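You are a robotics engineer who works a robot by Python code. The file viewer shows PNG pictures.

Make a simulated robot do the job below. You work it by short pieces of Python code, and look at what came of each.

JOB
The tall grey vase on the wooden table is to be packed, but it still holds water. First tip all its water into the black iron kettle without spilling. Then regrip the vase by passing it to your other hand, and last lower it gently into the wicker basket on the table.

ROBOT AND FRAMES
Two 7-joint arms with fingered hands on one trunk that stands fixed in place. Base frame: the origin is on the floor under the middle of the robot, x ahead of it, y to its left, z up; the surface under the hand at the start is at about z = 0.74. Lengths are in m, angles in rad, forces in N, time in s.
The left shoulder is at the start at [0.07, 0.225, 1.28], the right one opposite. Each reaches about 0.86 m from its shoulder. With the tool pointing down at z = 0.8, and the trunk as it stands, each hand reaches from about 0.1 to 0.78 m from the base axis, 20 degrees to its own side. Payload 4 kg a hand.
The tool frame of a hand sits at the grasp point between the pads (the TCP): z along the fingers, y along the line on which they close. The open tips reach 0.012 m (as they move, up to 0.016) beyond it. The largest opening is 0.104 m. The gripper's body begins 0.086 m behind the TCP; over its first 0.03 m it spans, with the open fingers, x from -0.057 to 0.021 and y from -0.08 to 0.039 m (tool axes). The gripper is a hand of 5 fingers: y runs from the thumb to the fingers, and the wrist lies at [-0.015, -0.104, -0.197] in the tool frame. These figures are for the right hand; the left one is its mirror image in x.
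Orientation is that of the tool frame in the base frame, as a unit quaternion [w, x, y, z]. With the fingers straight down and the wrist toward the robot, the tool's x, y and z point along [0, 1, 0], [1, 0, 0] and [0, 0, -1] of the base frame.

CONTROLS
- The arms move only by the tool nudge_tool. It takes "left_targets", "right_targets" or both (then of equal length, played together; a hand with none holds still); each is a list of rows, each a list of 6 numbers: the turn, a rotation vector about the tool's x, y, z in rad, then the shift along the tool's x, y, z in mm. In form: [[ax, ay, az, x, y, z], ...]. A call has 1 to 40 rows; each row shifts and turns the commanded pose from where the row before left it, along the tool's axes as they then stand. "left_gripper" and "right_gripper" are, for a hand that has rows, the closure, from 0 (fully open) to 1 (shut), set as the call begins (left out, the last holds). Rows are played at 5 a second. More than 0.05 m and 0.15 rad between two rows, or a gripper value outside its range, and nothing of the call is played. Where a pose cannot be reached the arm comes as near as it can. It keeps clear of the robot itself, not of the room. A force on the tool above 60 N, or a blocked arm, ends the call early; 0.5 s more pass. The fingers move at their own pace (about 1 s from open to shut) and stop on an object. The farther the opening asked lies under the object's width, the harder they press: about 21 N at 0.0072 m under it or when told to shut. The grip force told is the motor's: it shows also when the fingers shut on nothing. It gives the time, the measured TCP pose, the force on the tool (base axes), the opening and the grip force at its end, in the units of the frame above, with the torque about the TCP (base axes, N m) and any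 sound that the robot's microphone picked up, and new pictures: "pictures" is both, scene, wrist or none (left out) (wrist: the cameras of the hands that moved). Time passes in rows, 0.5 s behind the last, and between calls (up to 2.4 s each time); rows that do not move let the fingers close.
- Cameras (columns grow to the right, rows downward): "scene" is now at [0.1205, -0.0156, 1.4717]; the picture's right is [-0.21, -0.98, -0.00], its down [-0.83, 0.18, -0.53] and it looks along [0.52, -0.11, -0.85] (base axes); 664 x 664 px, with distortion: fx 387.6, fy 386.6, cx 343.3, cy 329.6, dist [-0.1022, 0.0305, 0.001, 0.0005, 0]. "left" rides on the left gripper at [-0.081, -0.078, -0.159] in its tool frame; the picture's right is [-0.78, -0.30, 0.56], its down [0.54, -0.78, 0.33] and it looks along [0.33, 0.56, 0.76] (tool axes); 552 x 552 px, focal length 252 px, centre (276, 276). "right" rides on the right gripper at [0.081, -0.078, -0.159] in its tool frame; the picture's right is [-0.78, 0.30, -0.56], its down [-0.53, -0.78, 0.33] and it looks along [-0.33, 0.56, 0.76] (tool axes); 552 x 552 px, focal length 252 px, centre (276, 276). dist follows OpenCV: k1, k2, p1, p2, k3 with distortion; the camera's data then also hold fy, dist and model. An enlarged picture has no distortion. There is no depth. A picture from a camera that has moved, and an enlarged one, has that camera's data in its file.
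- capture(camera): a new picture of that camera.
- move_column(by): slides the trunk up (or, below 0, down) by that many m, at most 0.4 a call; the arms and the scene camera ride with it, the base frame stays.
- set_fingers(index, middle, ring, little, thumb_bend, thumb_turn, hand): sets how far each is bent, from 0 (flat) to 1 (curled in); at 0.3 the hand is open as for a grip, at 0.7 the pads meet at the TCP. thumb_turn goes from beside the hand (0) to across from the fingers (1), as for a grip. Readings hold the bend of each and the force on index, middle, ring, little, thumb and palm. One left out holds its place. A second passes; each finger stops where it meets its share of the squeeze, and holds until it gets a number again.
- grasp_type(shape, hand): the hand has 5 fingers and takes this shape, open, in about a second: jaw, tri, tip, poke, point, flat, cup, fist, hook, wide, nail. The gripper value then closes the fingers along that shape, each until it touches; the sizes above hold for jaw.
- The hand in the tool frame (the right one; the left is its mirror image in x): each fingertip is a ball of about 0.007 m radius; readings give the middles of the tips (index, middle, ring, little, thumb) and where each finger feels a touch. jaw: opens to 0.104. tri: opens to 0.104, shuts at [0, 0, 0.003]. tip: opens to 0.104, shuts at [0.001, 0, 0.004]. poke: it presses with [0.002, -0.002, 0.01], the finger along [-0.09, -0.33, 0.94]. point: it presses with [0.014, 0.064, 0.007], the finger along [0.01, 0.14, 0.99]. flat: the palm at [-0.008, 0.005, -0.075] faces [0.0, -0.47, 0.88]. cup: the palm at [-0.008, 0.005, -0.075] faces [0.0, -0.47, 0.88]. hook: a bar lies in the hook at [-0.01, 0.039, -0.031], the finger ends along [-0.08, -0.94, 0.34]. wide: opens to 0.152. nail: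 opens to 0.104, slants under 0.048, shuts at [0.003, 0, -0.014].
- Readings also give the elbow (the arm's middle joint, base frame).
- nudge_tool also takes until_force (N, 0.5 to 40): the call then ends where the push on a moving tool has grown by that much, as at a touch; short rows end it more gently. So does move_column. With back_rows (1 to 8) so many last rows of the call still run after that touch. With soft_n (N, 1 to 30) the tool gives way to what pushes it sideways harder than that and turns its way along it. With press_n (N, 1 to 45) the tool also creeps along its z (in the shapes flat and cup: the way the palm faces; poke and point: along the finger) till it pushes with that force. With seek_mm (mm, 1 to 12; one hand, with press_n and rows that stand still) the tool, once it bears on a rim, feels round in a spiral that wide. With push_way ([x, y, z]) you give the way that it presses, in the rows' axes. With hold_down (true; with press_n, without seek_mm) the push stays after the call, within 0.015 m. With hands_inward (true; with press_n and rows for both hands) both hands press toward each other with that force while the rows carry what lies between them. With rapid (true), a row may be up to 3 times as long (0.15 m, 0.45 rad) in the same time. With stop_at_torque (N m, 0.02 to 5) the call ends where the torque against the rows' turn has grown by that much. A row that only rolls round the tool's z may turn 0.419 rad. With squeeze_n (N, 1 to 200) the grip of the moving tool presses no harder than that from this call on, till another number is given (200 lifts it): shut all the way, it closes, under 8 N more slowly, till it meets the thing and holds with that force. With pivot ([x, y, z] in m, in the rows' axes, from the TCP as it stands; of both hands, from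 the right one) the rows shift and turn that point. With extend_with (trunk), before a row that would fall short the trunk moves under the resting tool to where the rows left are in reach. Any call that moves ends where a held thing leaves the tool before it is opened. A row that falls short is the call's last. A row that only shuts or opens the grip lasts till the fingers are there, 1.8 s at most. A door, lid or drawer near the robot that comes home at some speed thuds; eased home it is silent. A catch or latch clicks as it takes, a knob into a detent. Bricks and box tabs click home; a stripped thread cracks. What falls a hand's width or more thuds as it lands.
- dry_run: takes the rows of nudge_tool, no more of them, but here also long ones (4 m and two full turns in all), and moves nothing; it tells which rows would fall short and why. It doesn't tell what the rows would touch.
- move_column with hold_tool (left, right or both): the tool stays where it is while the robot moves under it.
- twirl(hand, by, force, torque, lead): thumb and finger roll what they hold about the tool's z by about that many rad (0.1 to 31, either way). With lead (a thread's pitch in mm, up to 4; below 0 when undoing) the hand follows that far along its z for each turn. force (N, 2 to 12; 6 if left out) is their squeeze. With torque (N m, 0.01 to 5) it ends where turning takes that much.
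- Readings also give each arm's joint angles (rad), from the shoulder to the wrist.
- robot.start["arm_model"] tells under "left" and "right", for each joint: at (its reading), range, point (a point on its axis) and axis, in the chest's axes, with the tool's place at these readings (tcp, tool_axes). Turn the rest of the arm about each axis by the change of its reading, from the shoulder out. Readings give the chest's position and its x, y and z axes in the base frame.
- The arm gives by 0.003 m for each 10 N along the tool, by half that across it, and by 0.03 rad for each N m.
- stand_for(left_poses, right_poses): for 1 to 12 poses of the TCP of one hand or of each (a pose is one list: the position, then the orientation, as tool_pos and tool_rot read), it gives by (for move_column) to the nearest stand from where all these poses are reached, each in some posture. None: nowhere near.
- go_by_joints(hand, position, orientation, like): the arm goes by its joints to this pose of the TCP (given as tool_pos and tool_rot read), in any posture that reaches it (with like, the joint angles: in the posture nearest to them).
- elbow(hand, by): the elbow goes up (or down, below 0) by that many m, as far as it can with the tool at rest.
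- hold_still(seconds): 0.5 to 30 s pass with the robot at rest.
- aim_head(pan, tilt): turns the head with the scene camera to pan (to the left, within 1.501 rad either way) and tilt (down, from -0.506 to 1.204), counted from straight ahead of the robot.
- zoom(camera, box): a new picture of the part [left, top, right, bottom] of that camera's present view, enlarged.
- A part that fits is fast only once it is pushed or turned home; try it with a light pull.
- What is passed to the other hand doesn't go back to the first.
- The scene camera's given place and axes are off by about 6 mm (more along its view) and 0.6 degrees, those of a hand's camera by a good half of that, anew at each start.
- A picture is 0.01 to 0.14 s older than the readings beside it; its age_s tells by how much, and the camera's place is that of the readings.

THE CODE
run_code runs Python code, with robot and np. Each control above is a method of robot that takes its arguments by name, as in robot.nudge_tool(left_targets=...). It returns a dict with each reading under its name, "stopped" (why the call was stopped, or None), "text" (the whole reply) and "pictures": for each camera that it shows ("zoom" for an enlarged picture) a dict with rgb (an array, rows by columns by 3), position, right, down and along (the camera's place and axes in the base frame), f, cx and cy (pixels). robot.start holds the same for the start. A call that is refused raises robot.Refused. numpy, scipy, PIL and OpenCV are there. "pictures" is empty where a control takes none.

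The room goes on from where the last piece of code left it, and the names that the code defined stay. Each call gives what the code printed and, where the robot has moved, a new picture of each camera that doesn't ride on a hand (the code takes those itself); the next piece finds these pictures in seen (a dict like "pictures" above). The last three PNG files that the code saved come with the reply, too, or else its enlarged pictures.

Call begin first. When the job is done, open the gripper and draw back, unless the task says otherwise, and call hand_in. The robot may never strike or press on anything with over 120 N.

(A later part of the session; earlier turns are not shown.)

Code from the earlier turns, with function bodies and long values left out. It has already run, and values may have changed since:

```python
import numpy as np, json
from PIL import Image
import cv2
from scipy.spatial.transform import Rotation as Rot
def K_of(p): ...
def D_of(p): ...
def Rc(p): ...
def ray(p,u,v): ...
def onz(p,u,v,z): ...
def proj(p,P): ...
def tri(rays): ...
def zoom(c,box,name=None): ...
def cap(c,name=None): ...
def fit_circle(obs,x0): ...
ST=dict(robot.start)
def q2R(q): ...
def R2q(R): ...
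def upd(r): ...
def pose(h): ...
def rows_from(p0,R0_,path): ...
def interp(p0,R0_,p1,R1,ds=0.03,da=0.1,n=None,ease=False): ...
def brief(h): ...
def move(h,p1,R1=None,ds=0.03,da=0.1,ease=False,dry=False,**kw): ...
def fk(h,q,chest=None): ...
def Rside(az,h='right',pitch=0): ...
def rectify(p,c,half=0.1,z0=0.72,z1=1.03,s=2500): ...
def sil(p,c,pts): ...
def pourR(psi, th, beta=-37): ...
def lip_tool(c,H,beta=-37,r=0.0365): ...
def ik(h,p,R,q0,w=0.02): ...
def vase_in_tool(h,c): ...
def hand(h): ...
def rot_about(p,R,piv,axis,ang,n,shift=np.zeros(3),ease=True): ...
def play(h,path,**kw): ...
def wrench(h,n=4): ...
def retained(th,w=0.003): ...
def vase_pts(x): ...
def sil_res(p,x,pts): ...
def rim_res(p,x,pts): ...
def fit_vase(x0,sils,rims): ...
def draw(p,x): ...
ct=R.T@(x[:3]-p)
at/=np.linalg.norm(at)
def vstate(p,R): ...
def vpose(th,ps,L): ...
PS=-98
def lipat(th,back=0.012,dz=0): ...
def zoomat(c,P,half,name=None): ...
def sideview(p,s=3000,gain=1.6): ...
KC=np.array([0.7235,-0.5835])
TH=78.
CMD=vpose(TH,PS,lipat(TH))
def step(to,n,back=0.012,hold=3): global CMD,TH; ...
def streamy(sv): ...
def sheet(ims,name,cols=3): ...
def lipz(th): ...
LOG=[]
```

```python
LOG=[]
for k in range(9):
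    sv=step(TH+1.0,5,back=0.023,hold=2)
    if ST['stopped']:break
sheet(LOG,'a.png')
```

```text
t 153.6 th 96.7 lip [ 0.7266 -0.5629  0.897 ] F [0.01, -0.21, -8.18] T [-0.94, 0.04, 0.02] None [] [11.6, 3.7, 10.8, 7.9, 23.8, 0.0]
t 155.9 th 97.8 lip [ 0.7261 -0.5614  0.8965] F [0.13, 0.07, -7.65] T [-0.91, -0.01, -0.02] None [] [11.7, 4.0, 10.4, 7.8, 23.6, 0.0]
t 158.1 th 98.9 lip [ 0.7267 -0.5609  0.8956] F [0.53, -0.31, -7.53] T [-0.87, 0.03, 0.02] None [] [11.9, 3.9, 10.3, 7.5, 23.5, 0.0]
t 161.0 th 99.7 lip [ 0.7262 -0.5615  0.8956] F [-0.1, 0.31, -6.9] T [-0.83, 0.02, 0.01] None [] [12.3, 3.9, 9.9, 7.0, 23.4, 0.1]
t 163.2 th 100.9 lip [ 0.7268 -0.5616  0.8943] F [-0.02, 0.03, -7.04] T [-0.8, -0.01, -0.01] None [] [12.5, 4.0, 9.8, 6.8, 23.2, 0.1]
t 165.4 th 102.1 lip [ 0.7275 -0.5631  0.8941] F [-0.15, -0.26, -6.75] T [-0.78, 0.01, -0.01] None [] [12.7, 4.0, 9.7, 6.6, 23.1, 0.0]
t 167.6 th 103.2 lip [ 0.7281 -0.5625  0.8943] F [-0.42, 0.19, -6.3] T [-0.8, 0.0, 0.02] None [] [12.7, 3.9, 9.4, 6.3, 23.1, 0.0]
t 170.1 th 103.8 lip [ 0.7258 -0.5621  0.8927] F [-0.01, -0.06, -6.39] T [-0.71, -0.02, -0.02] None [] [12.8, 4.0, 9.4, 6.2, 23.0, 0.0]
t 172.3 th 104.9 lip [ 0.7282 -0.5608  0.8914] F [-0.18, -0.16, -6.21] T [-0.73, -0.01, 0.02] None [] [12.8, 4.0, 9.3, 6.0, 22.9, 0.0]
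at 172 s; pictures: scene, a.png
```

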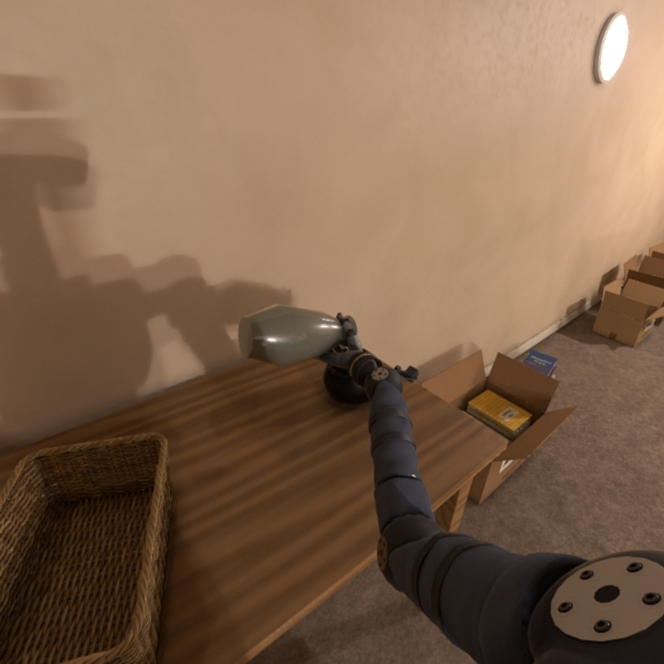

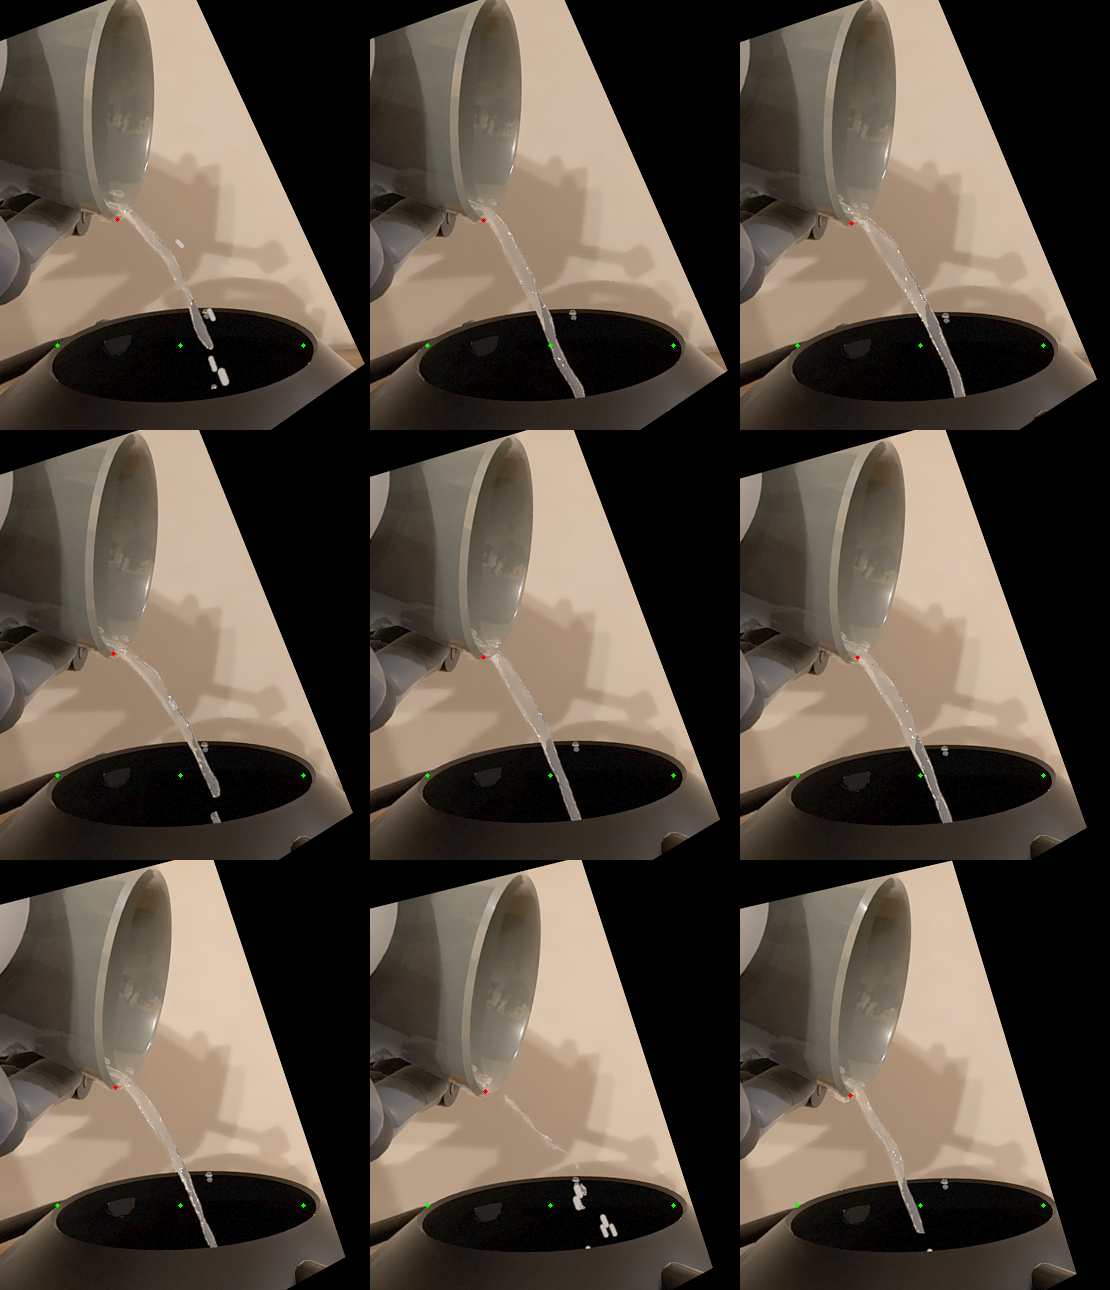

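```python
LOG=[]
for d in (1.2,1.2,1.2,1.5,1.5,1.5,2,2,2.5):
    sv=step(TH+d,5,back=0.022,hold=3)
    if ST['stopped']:break
sheet(LOG,'a.png');brief('right')
zs=zoomat('scene',np.r_[KC,0.87],85,'c.png')
```

```text
t 176.6 th 106.2 lip [ 0.7263 -0.5617  0.8906] F [-0.14, 0.18, -5.91] T [-0.68, -0.04, -0.01] None [] [12.8, 4.0, 9.4, 5.8, 22.9, 0.0]
t 179.0 th 107.5 lip [ 0.727  -0.5626  0.8914] F [0.13, 0.08, -6.06] T [-0.68, -0.01, 0.02] None [] [12.8, 3.9, 9.2, 5.7, 22.7, 0.0]
t 181.4 th 108.7 lip [ 0.7276 -0.5616  0.8917] F [-0.27, 0.09, -6.04] T [-0.69, 0.01, 0.0] None [] [12.9, 4.0, 9.3, 5.4, 22.7, 0.0]
t 183.9 th 110.3 lip [ 0.7274 -0.5607  0.8912] F [-0.28, 0.04, -5.89] T [-0.66, -0.03, -0.02] None [] [11.9, 4.5, 8.0, 7.8, 22.6, 0.1]
t 186.3 th 111.6 lip [ 0.7269 -0.561   0.8919] F [0.04, 0.01, -5.97] T [-0.67, 0.02, 0.0] None [] [12.9, 4.7, 6.4, 9.3, 24.0, 0.0]
t 188.8 th 113.0 lip [ 0.7266 -0.5608  0.8895] F [-0.03, -0.21, -6.01] T [-0.72, 0.02, 0.05] None [] [12.5, 4.3, 9.3, 6.8, 24.1, 0.1]
t 191.3 th 115.1 lip [ 0.7262 -0.5619  0.8894] F [0.14, -0.07, -5.57] T [-0.61, -0.05, -0.02] None [] [12.8, 4.6, 9.0, 4.9, 22.5, 0.0]
t 193.9 th 117.1 lip [ 0.7264 -0.5608  0.8902] F [0.22, 0.02, -5.55] T [-0.66, 0.01, -0.01] None [] [13.1, 4.8, 9.0, 5.4, 22.8, 0.0]
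t 196.4 th 120.0 lip [ 0.7268 -0.5611  0.8883] F [0.25, 0.38, -5.77] T [-0.66, 0.01, 0.0] None [] [13.1, 4.6, 6.5, 10.0, 24.0, 0.0]
right t 196.4 stop None pos [0.741, -0.5626, 0.9504] rot [0.656, -0.099, 0.483, -0.572] 
  F [0.0, -0.6, -5.5] T [-0.66, 0.01, 0.0] open 0.0485 grip 21.0 
  q [0.698, 0.206, 0.682, 1.077, 1.019, -0.586, 2.428] elb [0.2872, -0.3046, 0.8944] chest [0.001, -0.0004, 1.1297]
at 196 s; pictures: scene, a.png, c.png
```

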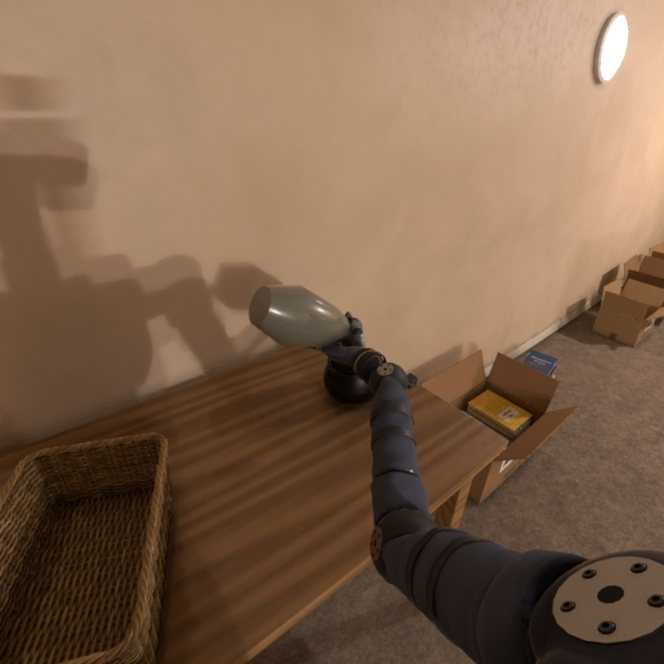

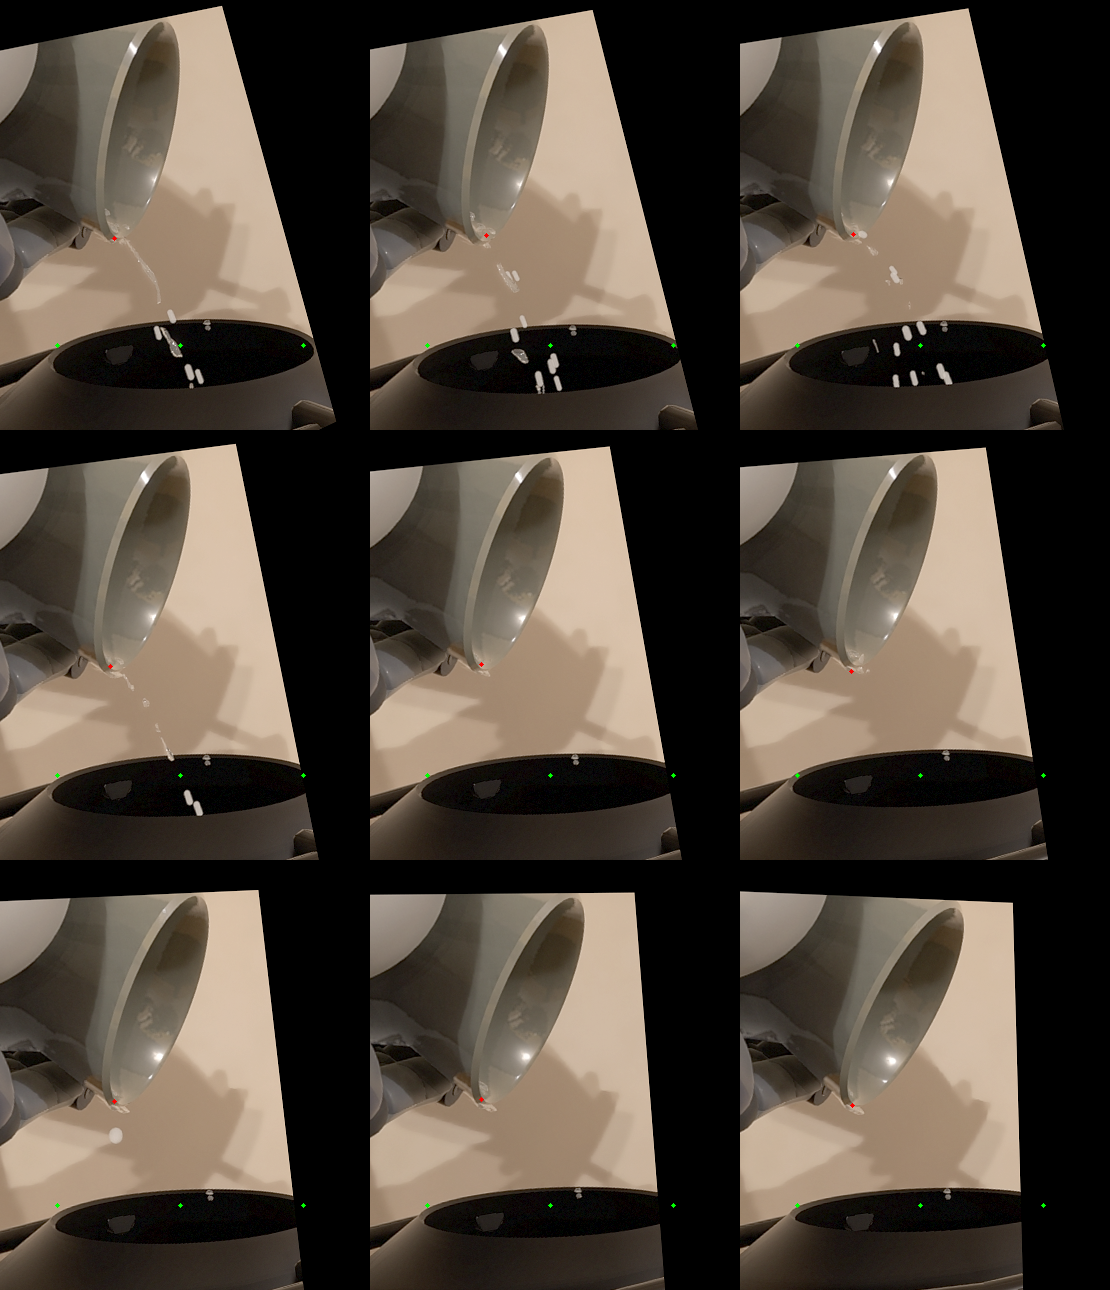

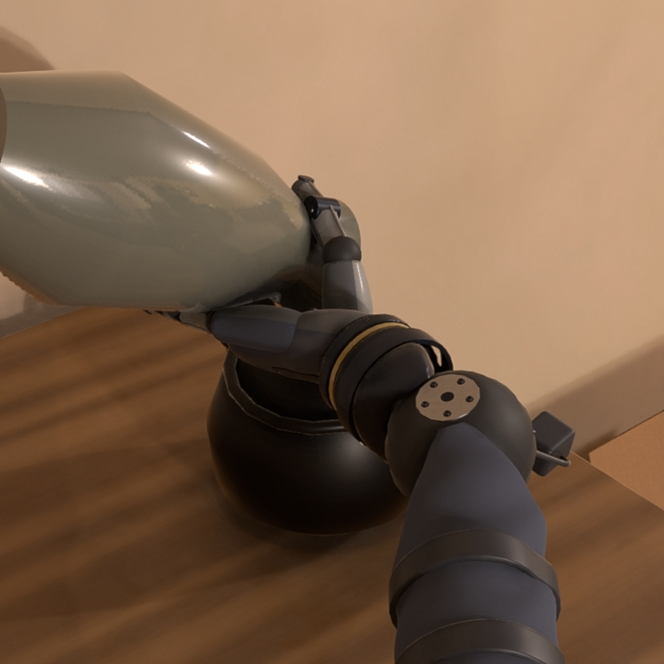

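```python
def lipz(th): return np.interp(th,[90,95,105,120,135],[0.900,0.897,0.892,0.8875,0.888])
for t in (120,130):
    pp,RR=vpose(t,PS,lipat(t,0.014));print(t,pp+RR@np.array([0.081,-0.078,-0.159]),pp+RR@np.array([-0.015,-0.104,-0.197]))
LOG=[]
for d,bk in ((3,0.018),(3,0.016),(4,0.014)):
    sv=step(TH+d,5,back=bk,hold=3)
    if ST['stopped']:break
for k in range(3):
    r=upd(robot.hold_still(seconds=4));print(ST['right_mean force']);LOG.append(sideview(zoom('right',[200,90,450,340])))
sheet(LOG,'a.png');brief('right')
RH=cap('right','b.png')
```

```text
120 [ 0.56   -0.5977  0.8794] [ 0.5264 -0.5089  0.9276]
130 [ 0.5603 -0.5955  0.871 ] [ 0.5254 -0.5163  0.933 ]
t 198.1 th 122.7 lip [ 0.7274 -0.5654  0.8883] F [-0.46, 0.15, -6.27] T [-0.62, 0.02, 0.0] None [] [13.3, 4.5, 6.2, 10.5, 25.5, 0.0]
t 199.9 th 125.5 lip [ 0.7267 -0.568   0.8897] F [0.32, 0.08, -5.88] T [-0.61, 0.02, 0.02] None [] [12.3, 4.3, 7.7, 7.1, 23.8, 0.0]
t 201.8 th 129.7 lip [ 0.725  -0.5695  0.8886] F [-0.01, 0.15, -5.83] T [-0.58, 0.02, 0.06] None [] [13.4, 4.6, 8.3, 5.7, 22.7, 0.0]
[-0.08, -0.1, -5.81]
[0.04, -0.03, -5.85]
[0.06, -0.06, -5.69]
right t 214.5 stop None pos [0.7378, -0.5813, 0.9499] rot [0.668, -0.037, 0.521, -0.531] 
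  F [0.2, -0.2, -6.2] T [-0.59, -0.01, 0.0] open 0.0489 grip 20.5 
  q [0.719, 0.23, 0.702, 1.052, 1.025, -0.613, 2.583] elb [0.2918, -0.314, 0.9008] chest [0.001, -0.0005, 1.1298]
at 215 s; pictures: scene, a.png, b.png
```

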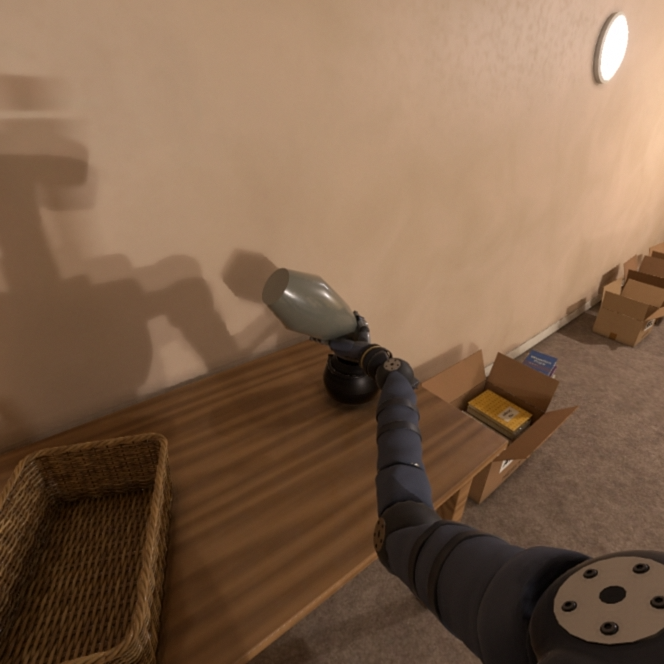

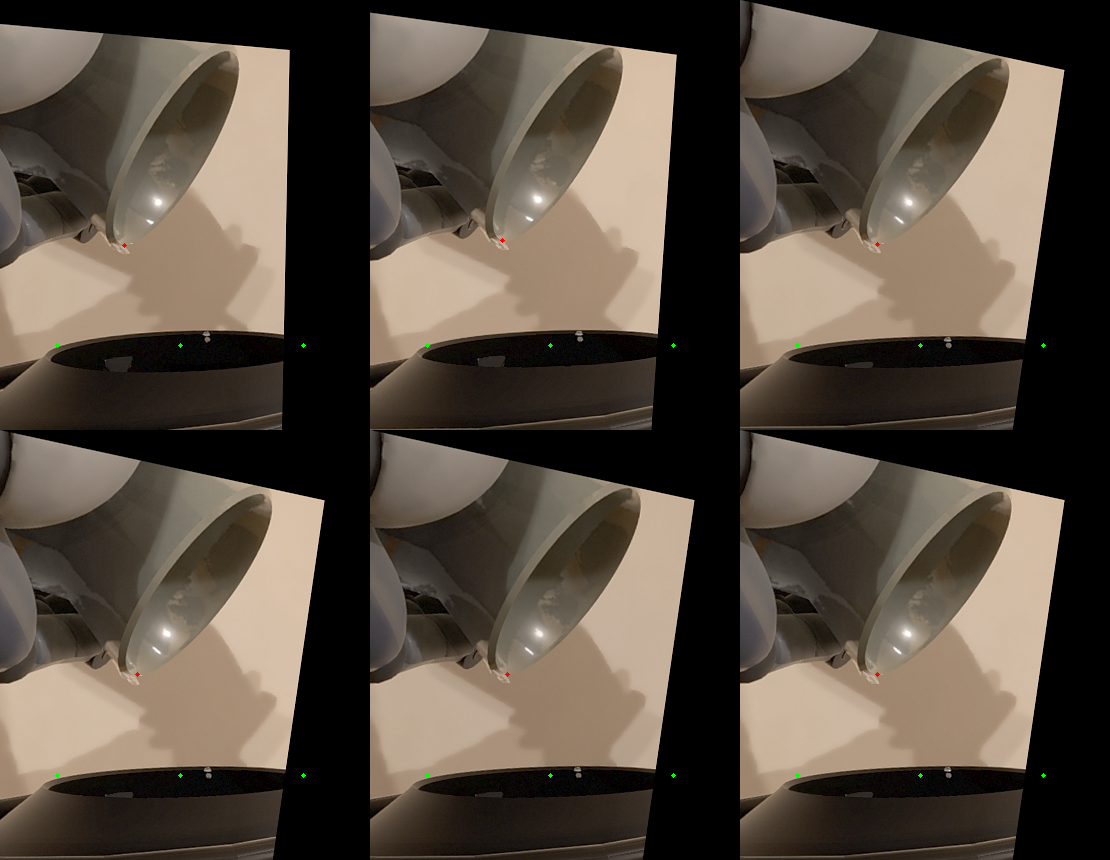

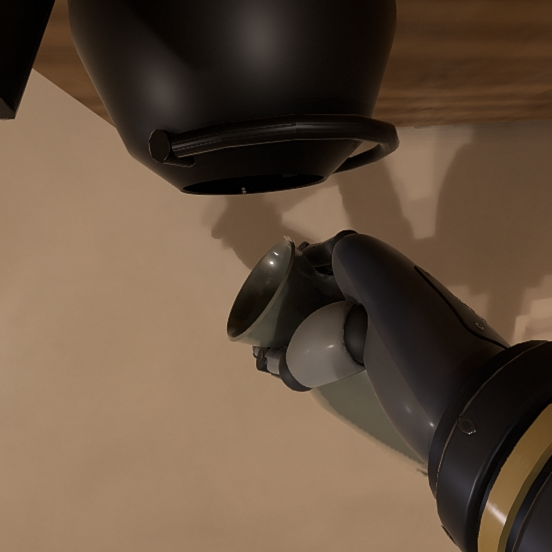

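```python
def lipz(th): return np.interp(th,[60,75,90,105,120,135],[0.97,0.945,0.92,0.903,0.892,0.888])
r=play('right',[vpose(t,PS,lipat(t,0.014)) for t in 130-65*(lambda s:3*s*s-2*s**3)(np.linspace(0,1,31)[1:])])
hand('right');print(vstate(*pose('right')))
zr=zoomat('right',np.r_[KC,0.86],130,'a.png')
# upright, away from the kettle
Rv=Rot.align_vectors([[1,0,0]],[at])[0].as_matrix()   # maps vase axis (tool) to tool x
Rh=Rside(50)@Rv
print(Rh@at)
p,R=pose('right')
pa=interp(p,R,np.array([0.60,-0.33,1.06]),Rh,n=30,ease=True)
print('min base z',min((pp+RR@(ct-0.252*at))[2] for pp,RR in pa))
r=play('right',pa);hand('right');brief('right')
r=upd(robot.aim_head(pan=-0.45,tilt=0.65))
zs=zoomat('scene',np.r_[KC,0.8],70,'b.png')
```

```text
err mm [1.9263 0.114  0.4704] rad [-0.0001  0.0014  0.0002]
{'contact_force': [-0.6, 1.2, -5.6], 'wrist_torque': [-0.56, 0.0, -0.01], 'opening': 0.0488, 'grip_force': 21.3, 'bend': [0.42, 0.48, 0.38, 0.0, 0.61, 1.0], 'finger forces': [13.9, 4.4, 5.6, 10.5, 25.4, 0.0], 'fingertips': [[0.0045, 0.0443, 0.0056], [-0.0111, 0.0359, 0.004], [-0.0262, 0.0498, -0.0009], [-0.0465, 0.0797, -0.039], [-0.0021, -0.0172, 0.0014]]}
['right_touch: [[0.0083, 0.0404, -0.0234], [-0.0138, 0.033, 0.0001], [-0.03, 0.051, -0.0245], [-0.0479, 0.0405, -0.0626], [-0.0012, -0.019, -0.0104]]']
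(np.float64(64.98099711503052), np.float64(-97.95326736575515), array([ 0.7274, -0.5695,  0.9622]))
[0. 0. 1.]
min base z 0.8269859332209819
err mm [-1.2  1.6 -1.5] rad [-0.0063 -0.0042  0.0008]
{'contact_force': [1.0, 0.6, -5.1], 'wrist_torque': [0.1, -0.05, 0.03], 'opening': 0.0489, 'grip_force': 20.8, 'bend': [0.41, 0.48, 0.39, 0.0, 0.61, 1.0], 'finger forces': [15.6, 4.5, 4.2, 3.9, 23.8, 0.0], 'fingertips': [[0.0049, 0.0446, 0.0053], [-0.0115, 0.0349, 0.0045], [-0.027, 0.0484, -0.0002], [-0.0459, 0.0787, -0.039], [-0.0022, -0.0183, 0.0023]]}
['right_touch: [[0.0076, 0.0397, -0.023], [-0.0139, 0.032, 0.0004], [-0.0297, 0.0503, -0.0242], [-0.0482, 0.0386, -0.0614], [-0.0007, -0.0198, -0.0092]]']
right t 227.2 stop None pos [0.5988, -0.3284, 1.0585] rot [-0.304, 0.637, 0.294, 0.644] 
  F [1.0, 0.6, -5.1] T [0.1, -0.05, 0.03] open 0.0489 grip 20.8 
  q [0.15, 0.651, 0.22, 1.99, 0.951, -0.614, 1.412] elb [0.128, -0.4279, 0.8743] chest [0.0007, -0.0004, 1.1298]
at 229 s; pictures: scene, a.png, b.png
```

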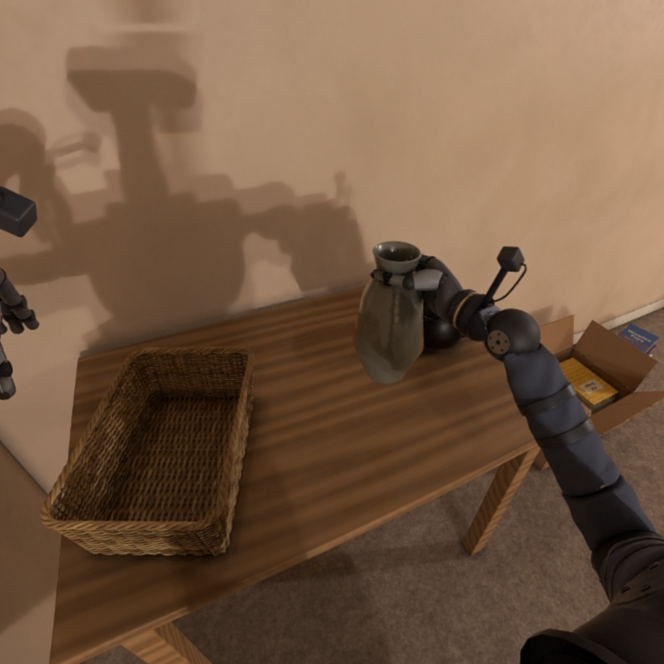

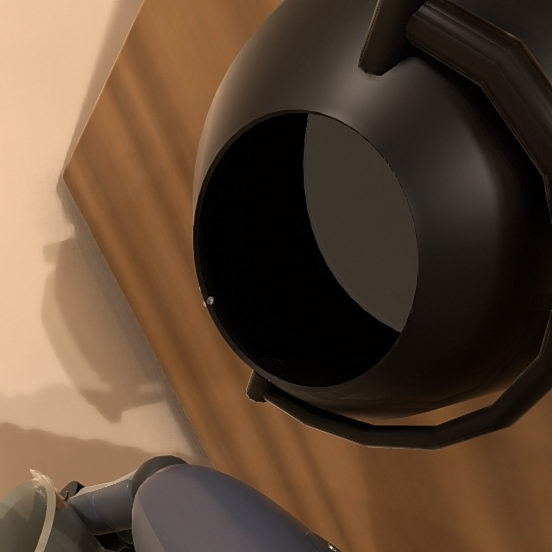

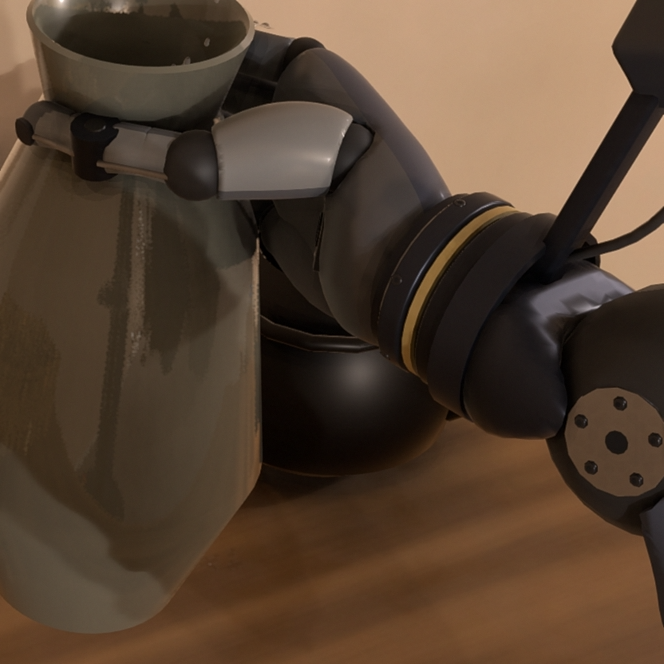

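```python
r=upd(robot.move_column(by=0.13,hold_tool='right'));brief('right');brief('left')
r=move('right',[0.52,-0.20,1.0],Rside(65)@Rv,ds=0.012,da=0.05,ease=True);hand('right')
p,R=pose('right');RIM=p+R@ct;print(RIM)
r=upd(robot.aim_head(pan=-0.3,tilt=0.85))
def Rtop(az):
    a=np.radians(az);y=np.array([np.cos(a),np.sin(a),0]);zz=np.array([0,0,-1.]);return np.column_stack([np.cross(y,zz),y,zz])
Rl=Rtop(-45);pl=RIM+np.array([0,0,0.27])-Rl@np.array([-0.081,-0.078,-0.159]);print(pl)
r=move('left',pl,Rl,dry=True)
```

```text
right t 233.9 stop None pos [0.5963, -0.3287, 1.0564] rot [-0.306, 0.637, 0.294, 0.644] 
  F [-0.4, -0.8, -6.2] T [0.12, -0.01, 0.0] open 0.0484 grip 21.2 
  q [-0.031, 0.754, -0.017, 1.794, 1.274, -0.129, 1.077] elb [0.0825, -0.4524, 1.0184] chest [0.0013, -0.0002, 1.2599]
left t 233.9 stop None pos [0.55, 0.149, 1.2184] rot [0.0, 0.706, 0.708, 0.0] 
  F [-0.3, 0.8, -0.1] T [0.01, 0.03, 0.01] open 0.1038 grip 0.1 
  q [1.539, 0.661, -1.021, 1.876, 1.093, -1.798, 1.014] elb [0.3421, 0.4123, 1.2635] chest [0.0013, -0.0002, 1.2599]
err mm [1.6 0.  2.7] rad [ 0.0011  0.001  -0.0044]
right t 238.3 stop None pos [0.5216, -0.2, 1.0027] rot [-0.387, 0.595, 0.37, 0.599] 
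  F [-0.3, 0.2, -5.9] T [0.2, -0.01, 0.02] open 0.0484 grip 21.8 
  q [-0.03, 0.944, -0.496, 1.915, 1.241, 0.213, 1.152] elb [0.0821, -0.4874, 1.0598] chest [0.0013, -0.0, 1.2599]
{'contact_force': [-0.3, 0.2, -5.9], 'wrist_torque': [0.2, -0.01, 0.02], 'opening': 0.0484, 'grip_force': 21.8, 'bend': [0.41, 0.48, 0.39, 0.0, 0.61, 1.0], 'finger forces': [17.1, 3.6, 4.9, 2.1, 23.5, 0.0], 'fingertips': [[0.0048, 0.0441, 0.0052], [-0.0115, 0.0349, 0.0045], [-0.0267, 0.0489, -0.0013], [-0.0458, 0.0772, -0.0396], [-0.0014, -0.0171, 0.0019]]}
['right_touch: [[0.0086, 0.0409, -0.0248], [-0.0129, 0.0318, -0.0004], [-0.0294, 0.0503, -0.024], [-0.0513, 0.0345, -0.0653], [-0.0007, -0.0185, -0.0106]]']
[ 0.5171 -0.2222  1.0341]
[ 0.6295 -0.2201  1.1451]
every row is in reach
left fingertips at the last pose, as now bent (base frame): [[0.666, -0.264, 1.142], [0.678, -0.252, 1.141], [0.691, -0.241, 1.145], [0.7, -0.228, 1.164], [0.587, -0.177, 1.143]]
at 239 s; pictures: scene
```

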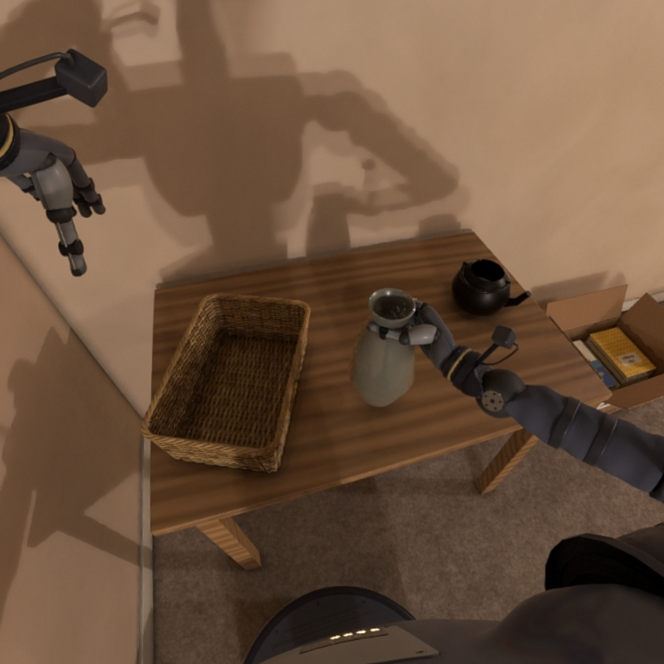

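```python
r=move('left',pl,Rl,ds=0.025,ease=True)
L1=cap('left','a.png')
ZL1=zoomat('left',RIM,110)
def topview(p,c,z,half=0.11,s=3500,gain=1.5):
    a=np.arange(-half,half,1/s);A,B=np.meshgrid(a,a)
    P=np.stack([c[0]-B,c[1]-A,np.full_like(A,z)],-1)   # up = +x, left = +y
    uv=proj(p,P.reshape(-1,3)).reshape(A.shape+(2,)).astype(np.float32)
    im=cv2.remap(p['rgb'],uv[...,0],uv[...,1],cv2.INTER_CUBIC)
    im=(255*(im/255.)**(1/gain)).astype(np.uint8)
    n=im.shape[0]//2
    for rr in (0.037,0.055): cv2.circle(im,(n,n),int(rr*s),(0,255,0),1)
    return im
Image.fromarray(topview(ZL1,RIM,RIM[2]-0.01)).save('b.png')
zs=zoomat('scene',RIM,70,'c.png')
```

```text
err mm [0.3834 0.863  0.5538] rad [ 0.      0.     -0.0014]
left t 245.1 stop None pos [0.6299, -0.2192, 1.1457] rot [0.0, 0.924, 0.382, 0.0] 
  F [-0.4, 0.4, -1.0] T [-0.03, -0.01, -0.01] open 0.1038 grip 0.1 
  q [1.676, -0.3, -1.412, 0.672, 1.405, -1.094, 0.211] elb [0.3743, 0.1086, 1.2944] chest [0.0014, -0.0003, 1.2594]
at 245 s; pictures: scene, a.png, b.png, c.png
```

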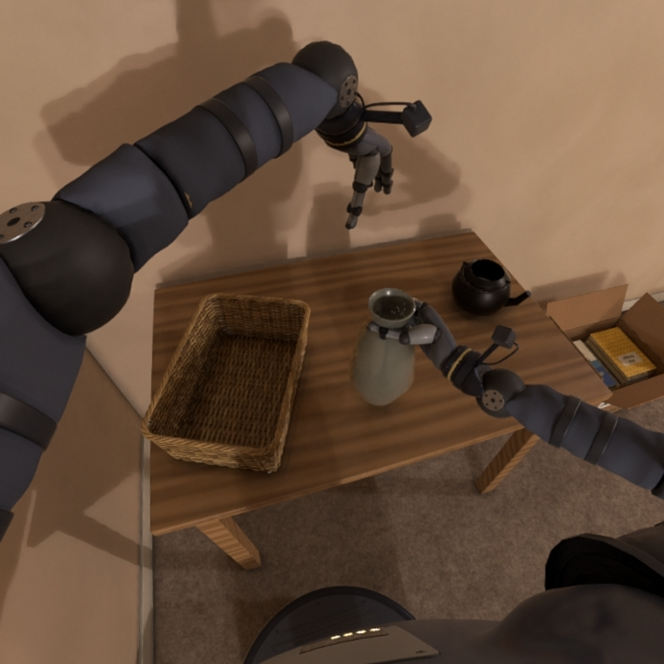

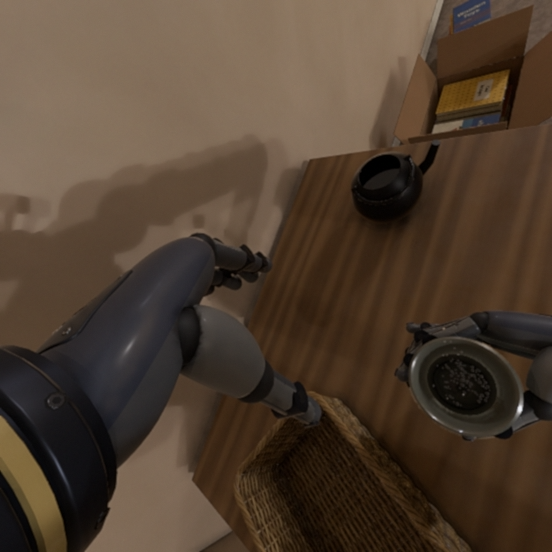

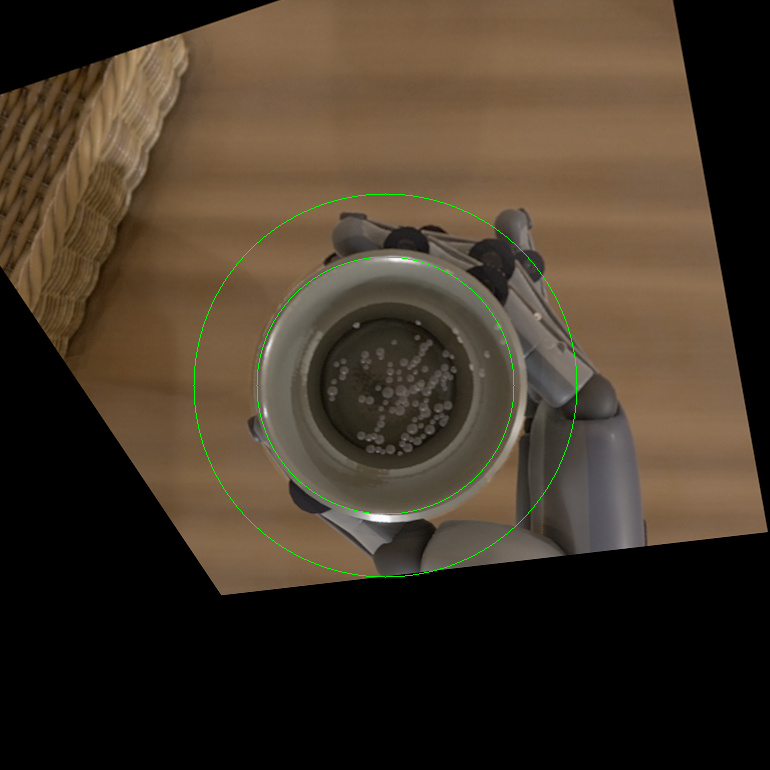

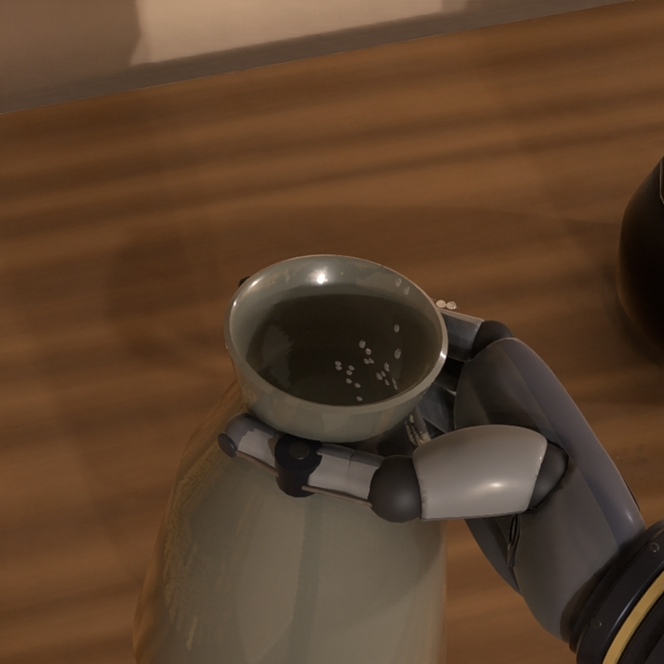

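```python
zz_=zoomat('left',RIM-np.array([0,0,0.24]),45,'a.png')
r=move('left',[0.58,0.08,1.2],Rtop(-20),ds=0.03,ease=True)
r=upd(robot.move_column(by=-0.13,hold_tool='right'));brief('right');brief('left')
def lipz(th): return np.interp(th,[60,75,90,105,120,135,160],[0.97,0.94,0.912,0.898,0.890,0.886,0.885])
p,R=pose('right')
pa=interp(p,R,np.array([0.60,-0.33,1.06]),Rh,n=5)
pa+=interp(*pa[-1],*vpose(65,PS,lipat(65,0.02)),n=12)
pa+=[vpose(t,PS,lipat(t,0.022)) for t in range(70,166,5)]
print(len(pa));print(robot.dry_run(right_targets=rows_from(p,R,pa))['text'])
```

```text
err mm [-1.5 -0.1  0.3] rad [0.     0.     0.0009]
left t 248.7 stop None pos [0.5785, 0.0799, 1.2003] rot [0.0, 0.819, 0.574, 0.0] 
  F [0.0, 0.1, 0.9] T [0.0, -0.03, -0.04] open 0.1038 grip 0.0 
  q [1.819, 0.613, -1.466, 1.721, 1.351, -1.323, 0.805] elb [0.3421, 0.3992, 1.329] chest [0.0016, 0.0006, 1.2562]
right t 251.2 stop None pos [0.5207, -0.1998, 1.0028] rot [-0.387, 0.595, 0.37, 0.6] 
  F [0.5, 0.3, -5.5] T [0.14, 0.0, -0.03] open 0.0489 grip 21.3 
  q [-0.075, 0.6, 0.07, 2.197, 1.033, -0.492, 1.288] elb [0.0726, -0.4124, 0.8607] chest [-0.0002, 0.0012, 1.1328]
left t 251.2 stop None pos [0.5783, 0.0814, 1.0707] rot [0.0, 0.819, 0.574, 0.0] 
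  F [0.8, -0.5, 0.6] T [0.02, 0.02, -0.03] open 0.1038 grip 0.1 
  q [1.817, 0.614, -1.478, 1.726, 1.347, -1.311, 0.81] elb [0.3429, 0.3996, 1.2011] chest [-0.0002, 0.0012, 1.1328]
37
every row is in reach
right fingertips at the last pose, as now bent (base frame): [[0.772, -0.581, 0.917], [0.766, -0.583, 0.934], [0.772, -0.567, 0.946], [0.767, -0.515, 0.954], [0.728, -0.62, 0.935]]
at 251 s; pictures: scene, a.png
```

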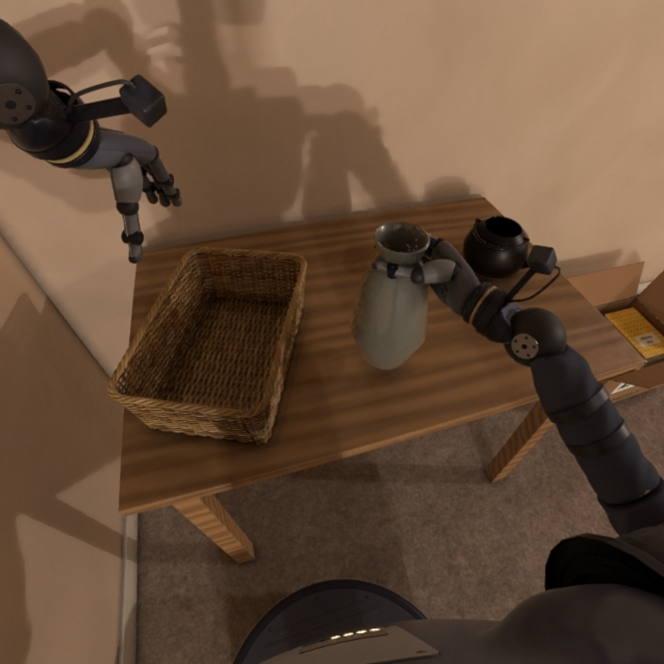

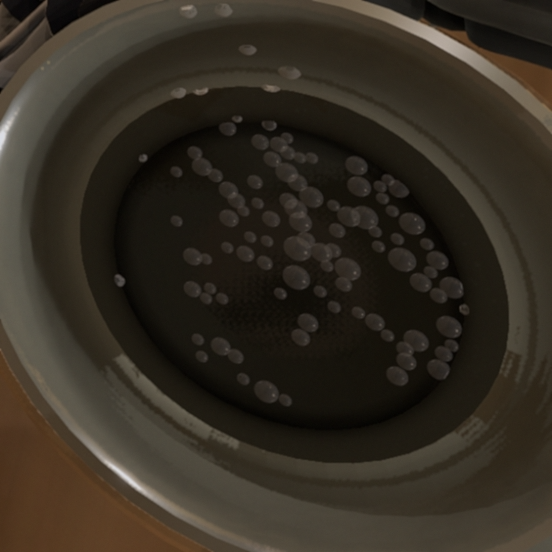

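```python
for t in (140,150,160):
    pp,RR=vpose(t,PS,lipat(t,0.022));print(t,pp+RR@np.array([0.081,-0.078,-0.159]),pp+RR@np.array([-0.015,-0.104,-0.197]))
r=move('right',[0.60,-0.33,1.06],Rh,ds=0.015,da=0.05,ease=True)
p,R=pose('right')
r=play('right',interp(p,R,*vpose(65,PS,lipat(65,0.02)),n=28,ease=True));hand('right')
r=play('right',[vpose(t,PS,lipat(t,0.02)) for t in np.linspace(65,105,21)[1:]]);hand('right')
TH=105.;CMD=vpose(TH,PS,lipat(TH,0.02));LOG=[]
for d in (10,10,10,8,8,7):
    sv=step(TH+d,7,back=0.02,hold=2)
    if ST['stopped']:break
sheet(LOG,'a.png');brief('right')
RH=cap('right','b.png')
```

```text
140 [ 0.5619 -0.584   0.8608] [ 0.5254 -0.5165  0.9346]
150 [ 0.5626 -0.579   0.853 ] [ 0.5241 -0.5252  0.9364]
160 [ 0.5635 -0.5729  0.8461] [ 0.5229 -0.5341  0.9366]
err mm [ 1.1 -0.5 -0.7] rad [-0.0017  0.0025  0.0053]
right t 254.8 stop None pos [0.6011, -0.3305, 1.0593] rot [-0.308, 0.638, 0.293, 0.642] 
  F [-0.1, 0.1, -5.2] T [0.13, -0.04, -0.04] open 0.0488 grip 21.1 
  q [0.162, 0.656, 0.209, 1.976, 0.953, -0.613, 1.414] elb [0.1323, -0.4283, 0.8785] chest [-0.0001, 0.0009, 1.1328]
err mm [-0.4088 -0.7276  1.5371] rad [-0.0037 -0.0033 -0.002 ]
{'contact_force': [1.1, -0.6, -6.6], 'wrist_torque': [-0.54, 0.0, 0.0], 'opening': 0.0483, 'grip_force': 21.0, 'bend': [0.42, 0.49, 0.39, 0.0, 0.61, 1.0], 'finger forces': [14.8, 3.9, 4.1, 11.8, 25.3, 0.0], 'fingertips': [[0.0053, 0.0431, 0.005], [-0.0115, 0.0347, 0.0036], [-0.0265, 0.0481, -0.0013], [-0.0466, 0.0791, -0.0387], [-0.0014, -0.0171, 0.0019]]}
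['right_touch: [[0.0082, 0.0397, -0.0238], [-0.0131, 0.0318, 0.0001], [-0.0299, 0.05, -0.0245], [-0.0489, 0.0378, -0.0616], [-0.0022, -0.0201, -0.0108]]']
err mm [ 1.2012  0.2975 -0.8937] rad [ 0.0022 -0.0007  0.0012]
{'contact_force': [0.1, 0.8, -6.2], 'wrist_torque': [-0.7, -0.02, 0.0], 'opening': 0.0483, 'grip_force': 21.3, 'bend': [0.42, 0.49, 0.39, 0.0, 0.61, 1.0], 'finger forces': [15.7, 3.9, 5.1, 9.1, 23.3, 0.1], 'fingertips': [[0.0053, 0.0431, 0.005], [-0.0115, 0.0347, 0.0036], [-0.0265, 0.0481, -0.0013], [-0.0465, 0.0791, -0.0398], [-0.0014, -0.0171, 0.0019]]}
['right_touch: [[0.0079, 0.041, -0.0243], [-0.0132, 0.032, 0.0002], [-0.0302, 0.05, -0.024], [-0.0494, 0.0391, -0.0625], [-0.0005, -0.0203, -0.0114]]']
t 266.9 th 115.3 lip [ 0.7286 -0.5637  0.8921] F [-0.29, -0.15, -5.86] T [-0.65, 0.04, -0.01] None [] [15.9, 4.0, 4.2, 8.4, 22.6, 0.0]
t 269.0 th 125.2 lip [ 0.7272 -0.5628  0.8882] F [-0.38, -0.29, -5.74] T [-0.61, 0.01, -0.03] None [] [15.7, 3.9, 4.1, 8.9, 22.5, 0.0]
t 271.1 th 135.2 lip [ 0.7274 -0.5627  0.8855] F [0.01, -0.1, -5.95] T [-0.54, 0.03, -0.02] None [] [14.8, 4.1, 3.9, 10.3, 23.5, 0.0]
t 273.1 th 143.1 lip [ 0.7272 -0.5634  0.8856] F [-0.21, 0.03, -5.8] T [-0.48, -0.01, 0.0] None [] [15.3, 2.7, 4.2, 7.6, 23.0, 0.0]
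t 275.0 th 151.1 lip [ 0.727  -0.5645  0.8839] F [-0.03, -0.12, -6.45] T [-0.39, -0.05, 0.01] None [] [14.7, 4.0, 3.5, 8.6, 23.1, 0.1]
t 277.1 th 157.9 lip [ 0.7272 -0.5643  0.8832] F [-0.06, -0.21, -6.0] T [-0.34, -0.05, 0.0] None [] [15.3, 3.3, 4.6, 4.9, 21.9, 0.1]
right t 277.1 stop None pos [0.736, -0.6036, 0.9324] rot [0.672, 0.141, 0.614, -0.389] 
  F [0.0, 1.2, -5.9] T [-0.34, -0.05, 0.0] open 0.0481 grip 21.1 
  q [0.81, 0.211, 0.873, 0.997, 0.935, -0.716, 2.971] elb [0.3087, -0.3096, 0.9184] chest [0.0012, -0.0004, 1.1291]
at 277 s; pictures: scene, a.png, b.png
```

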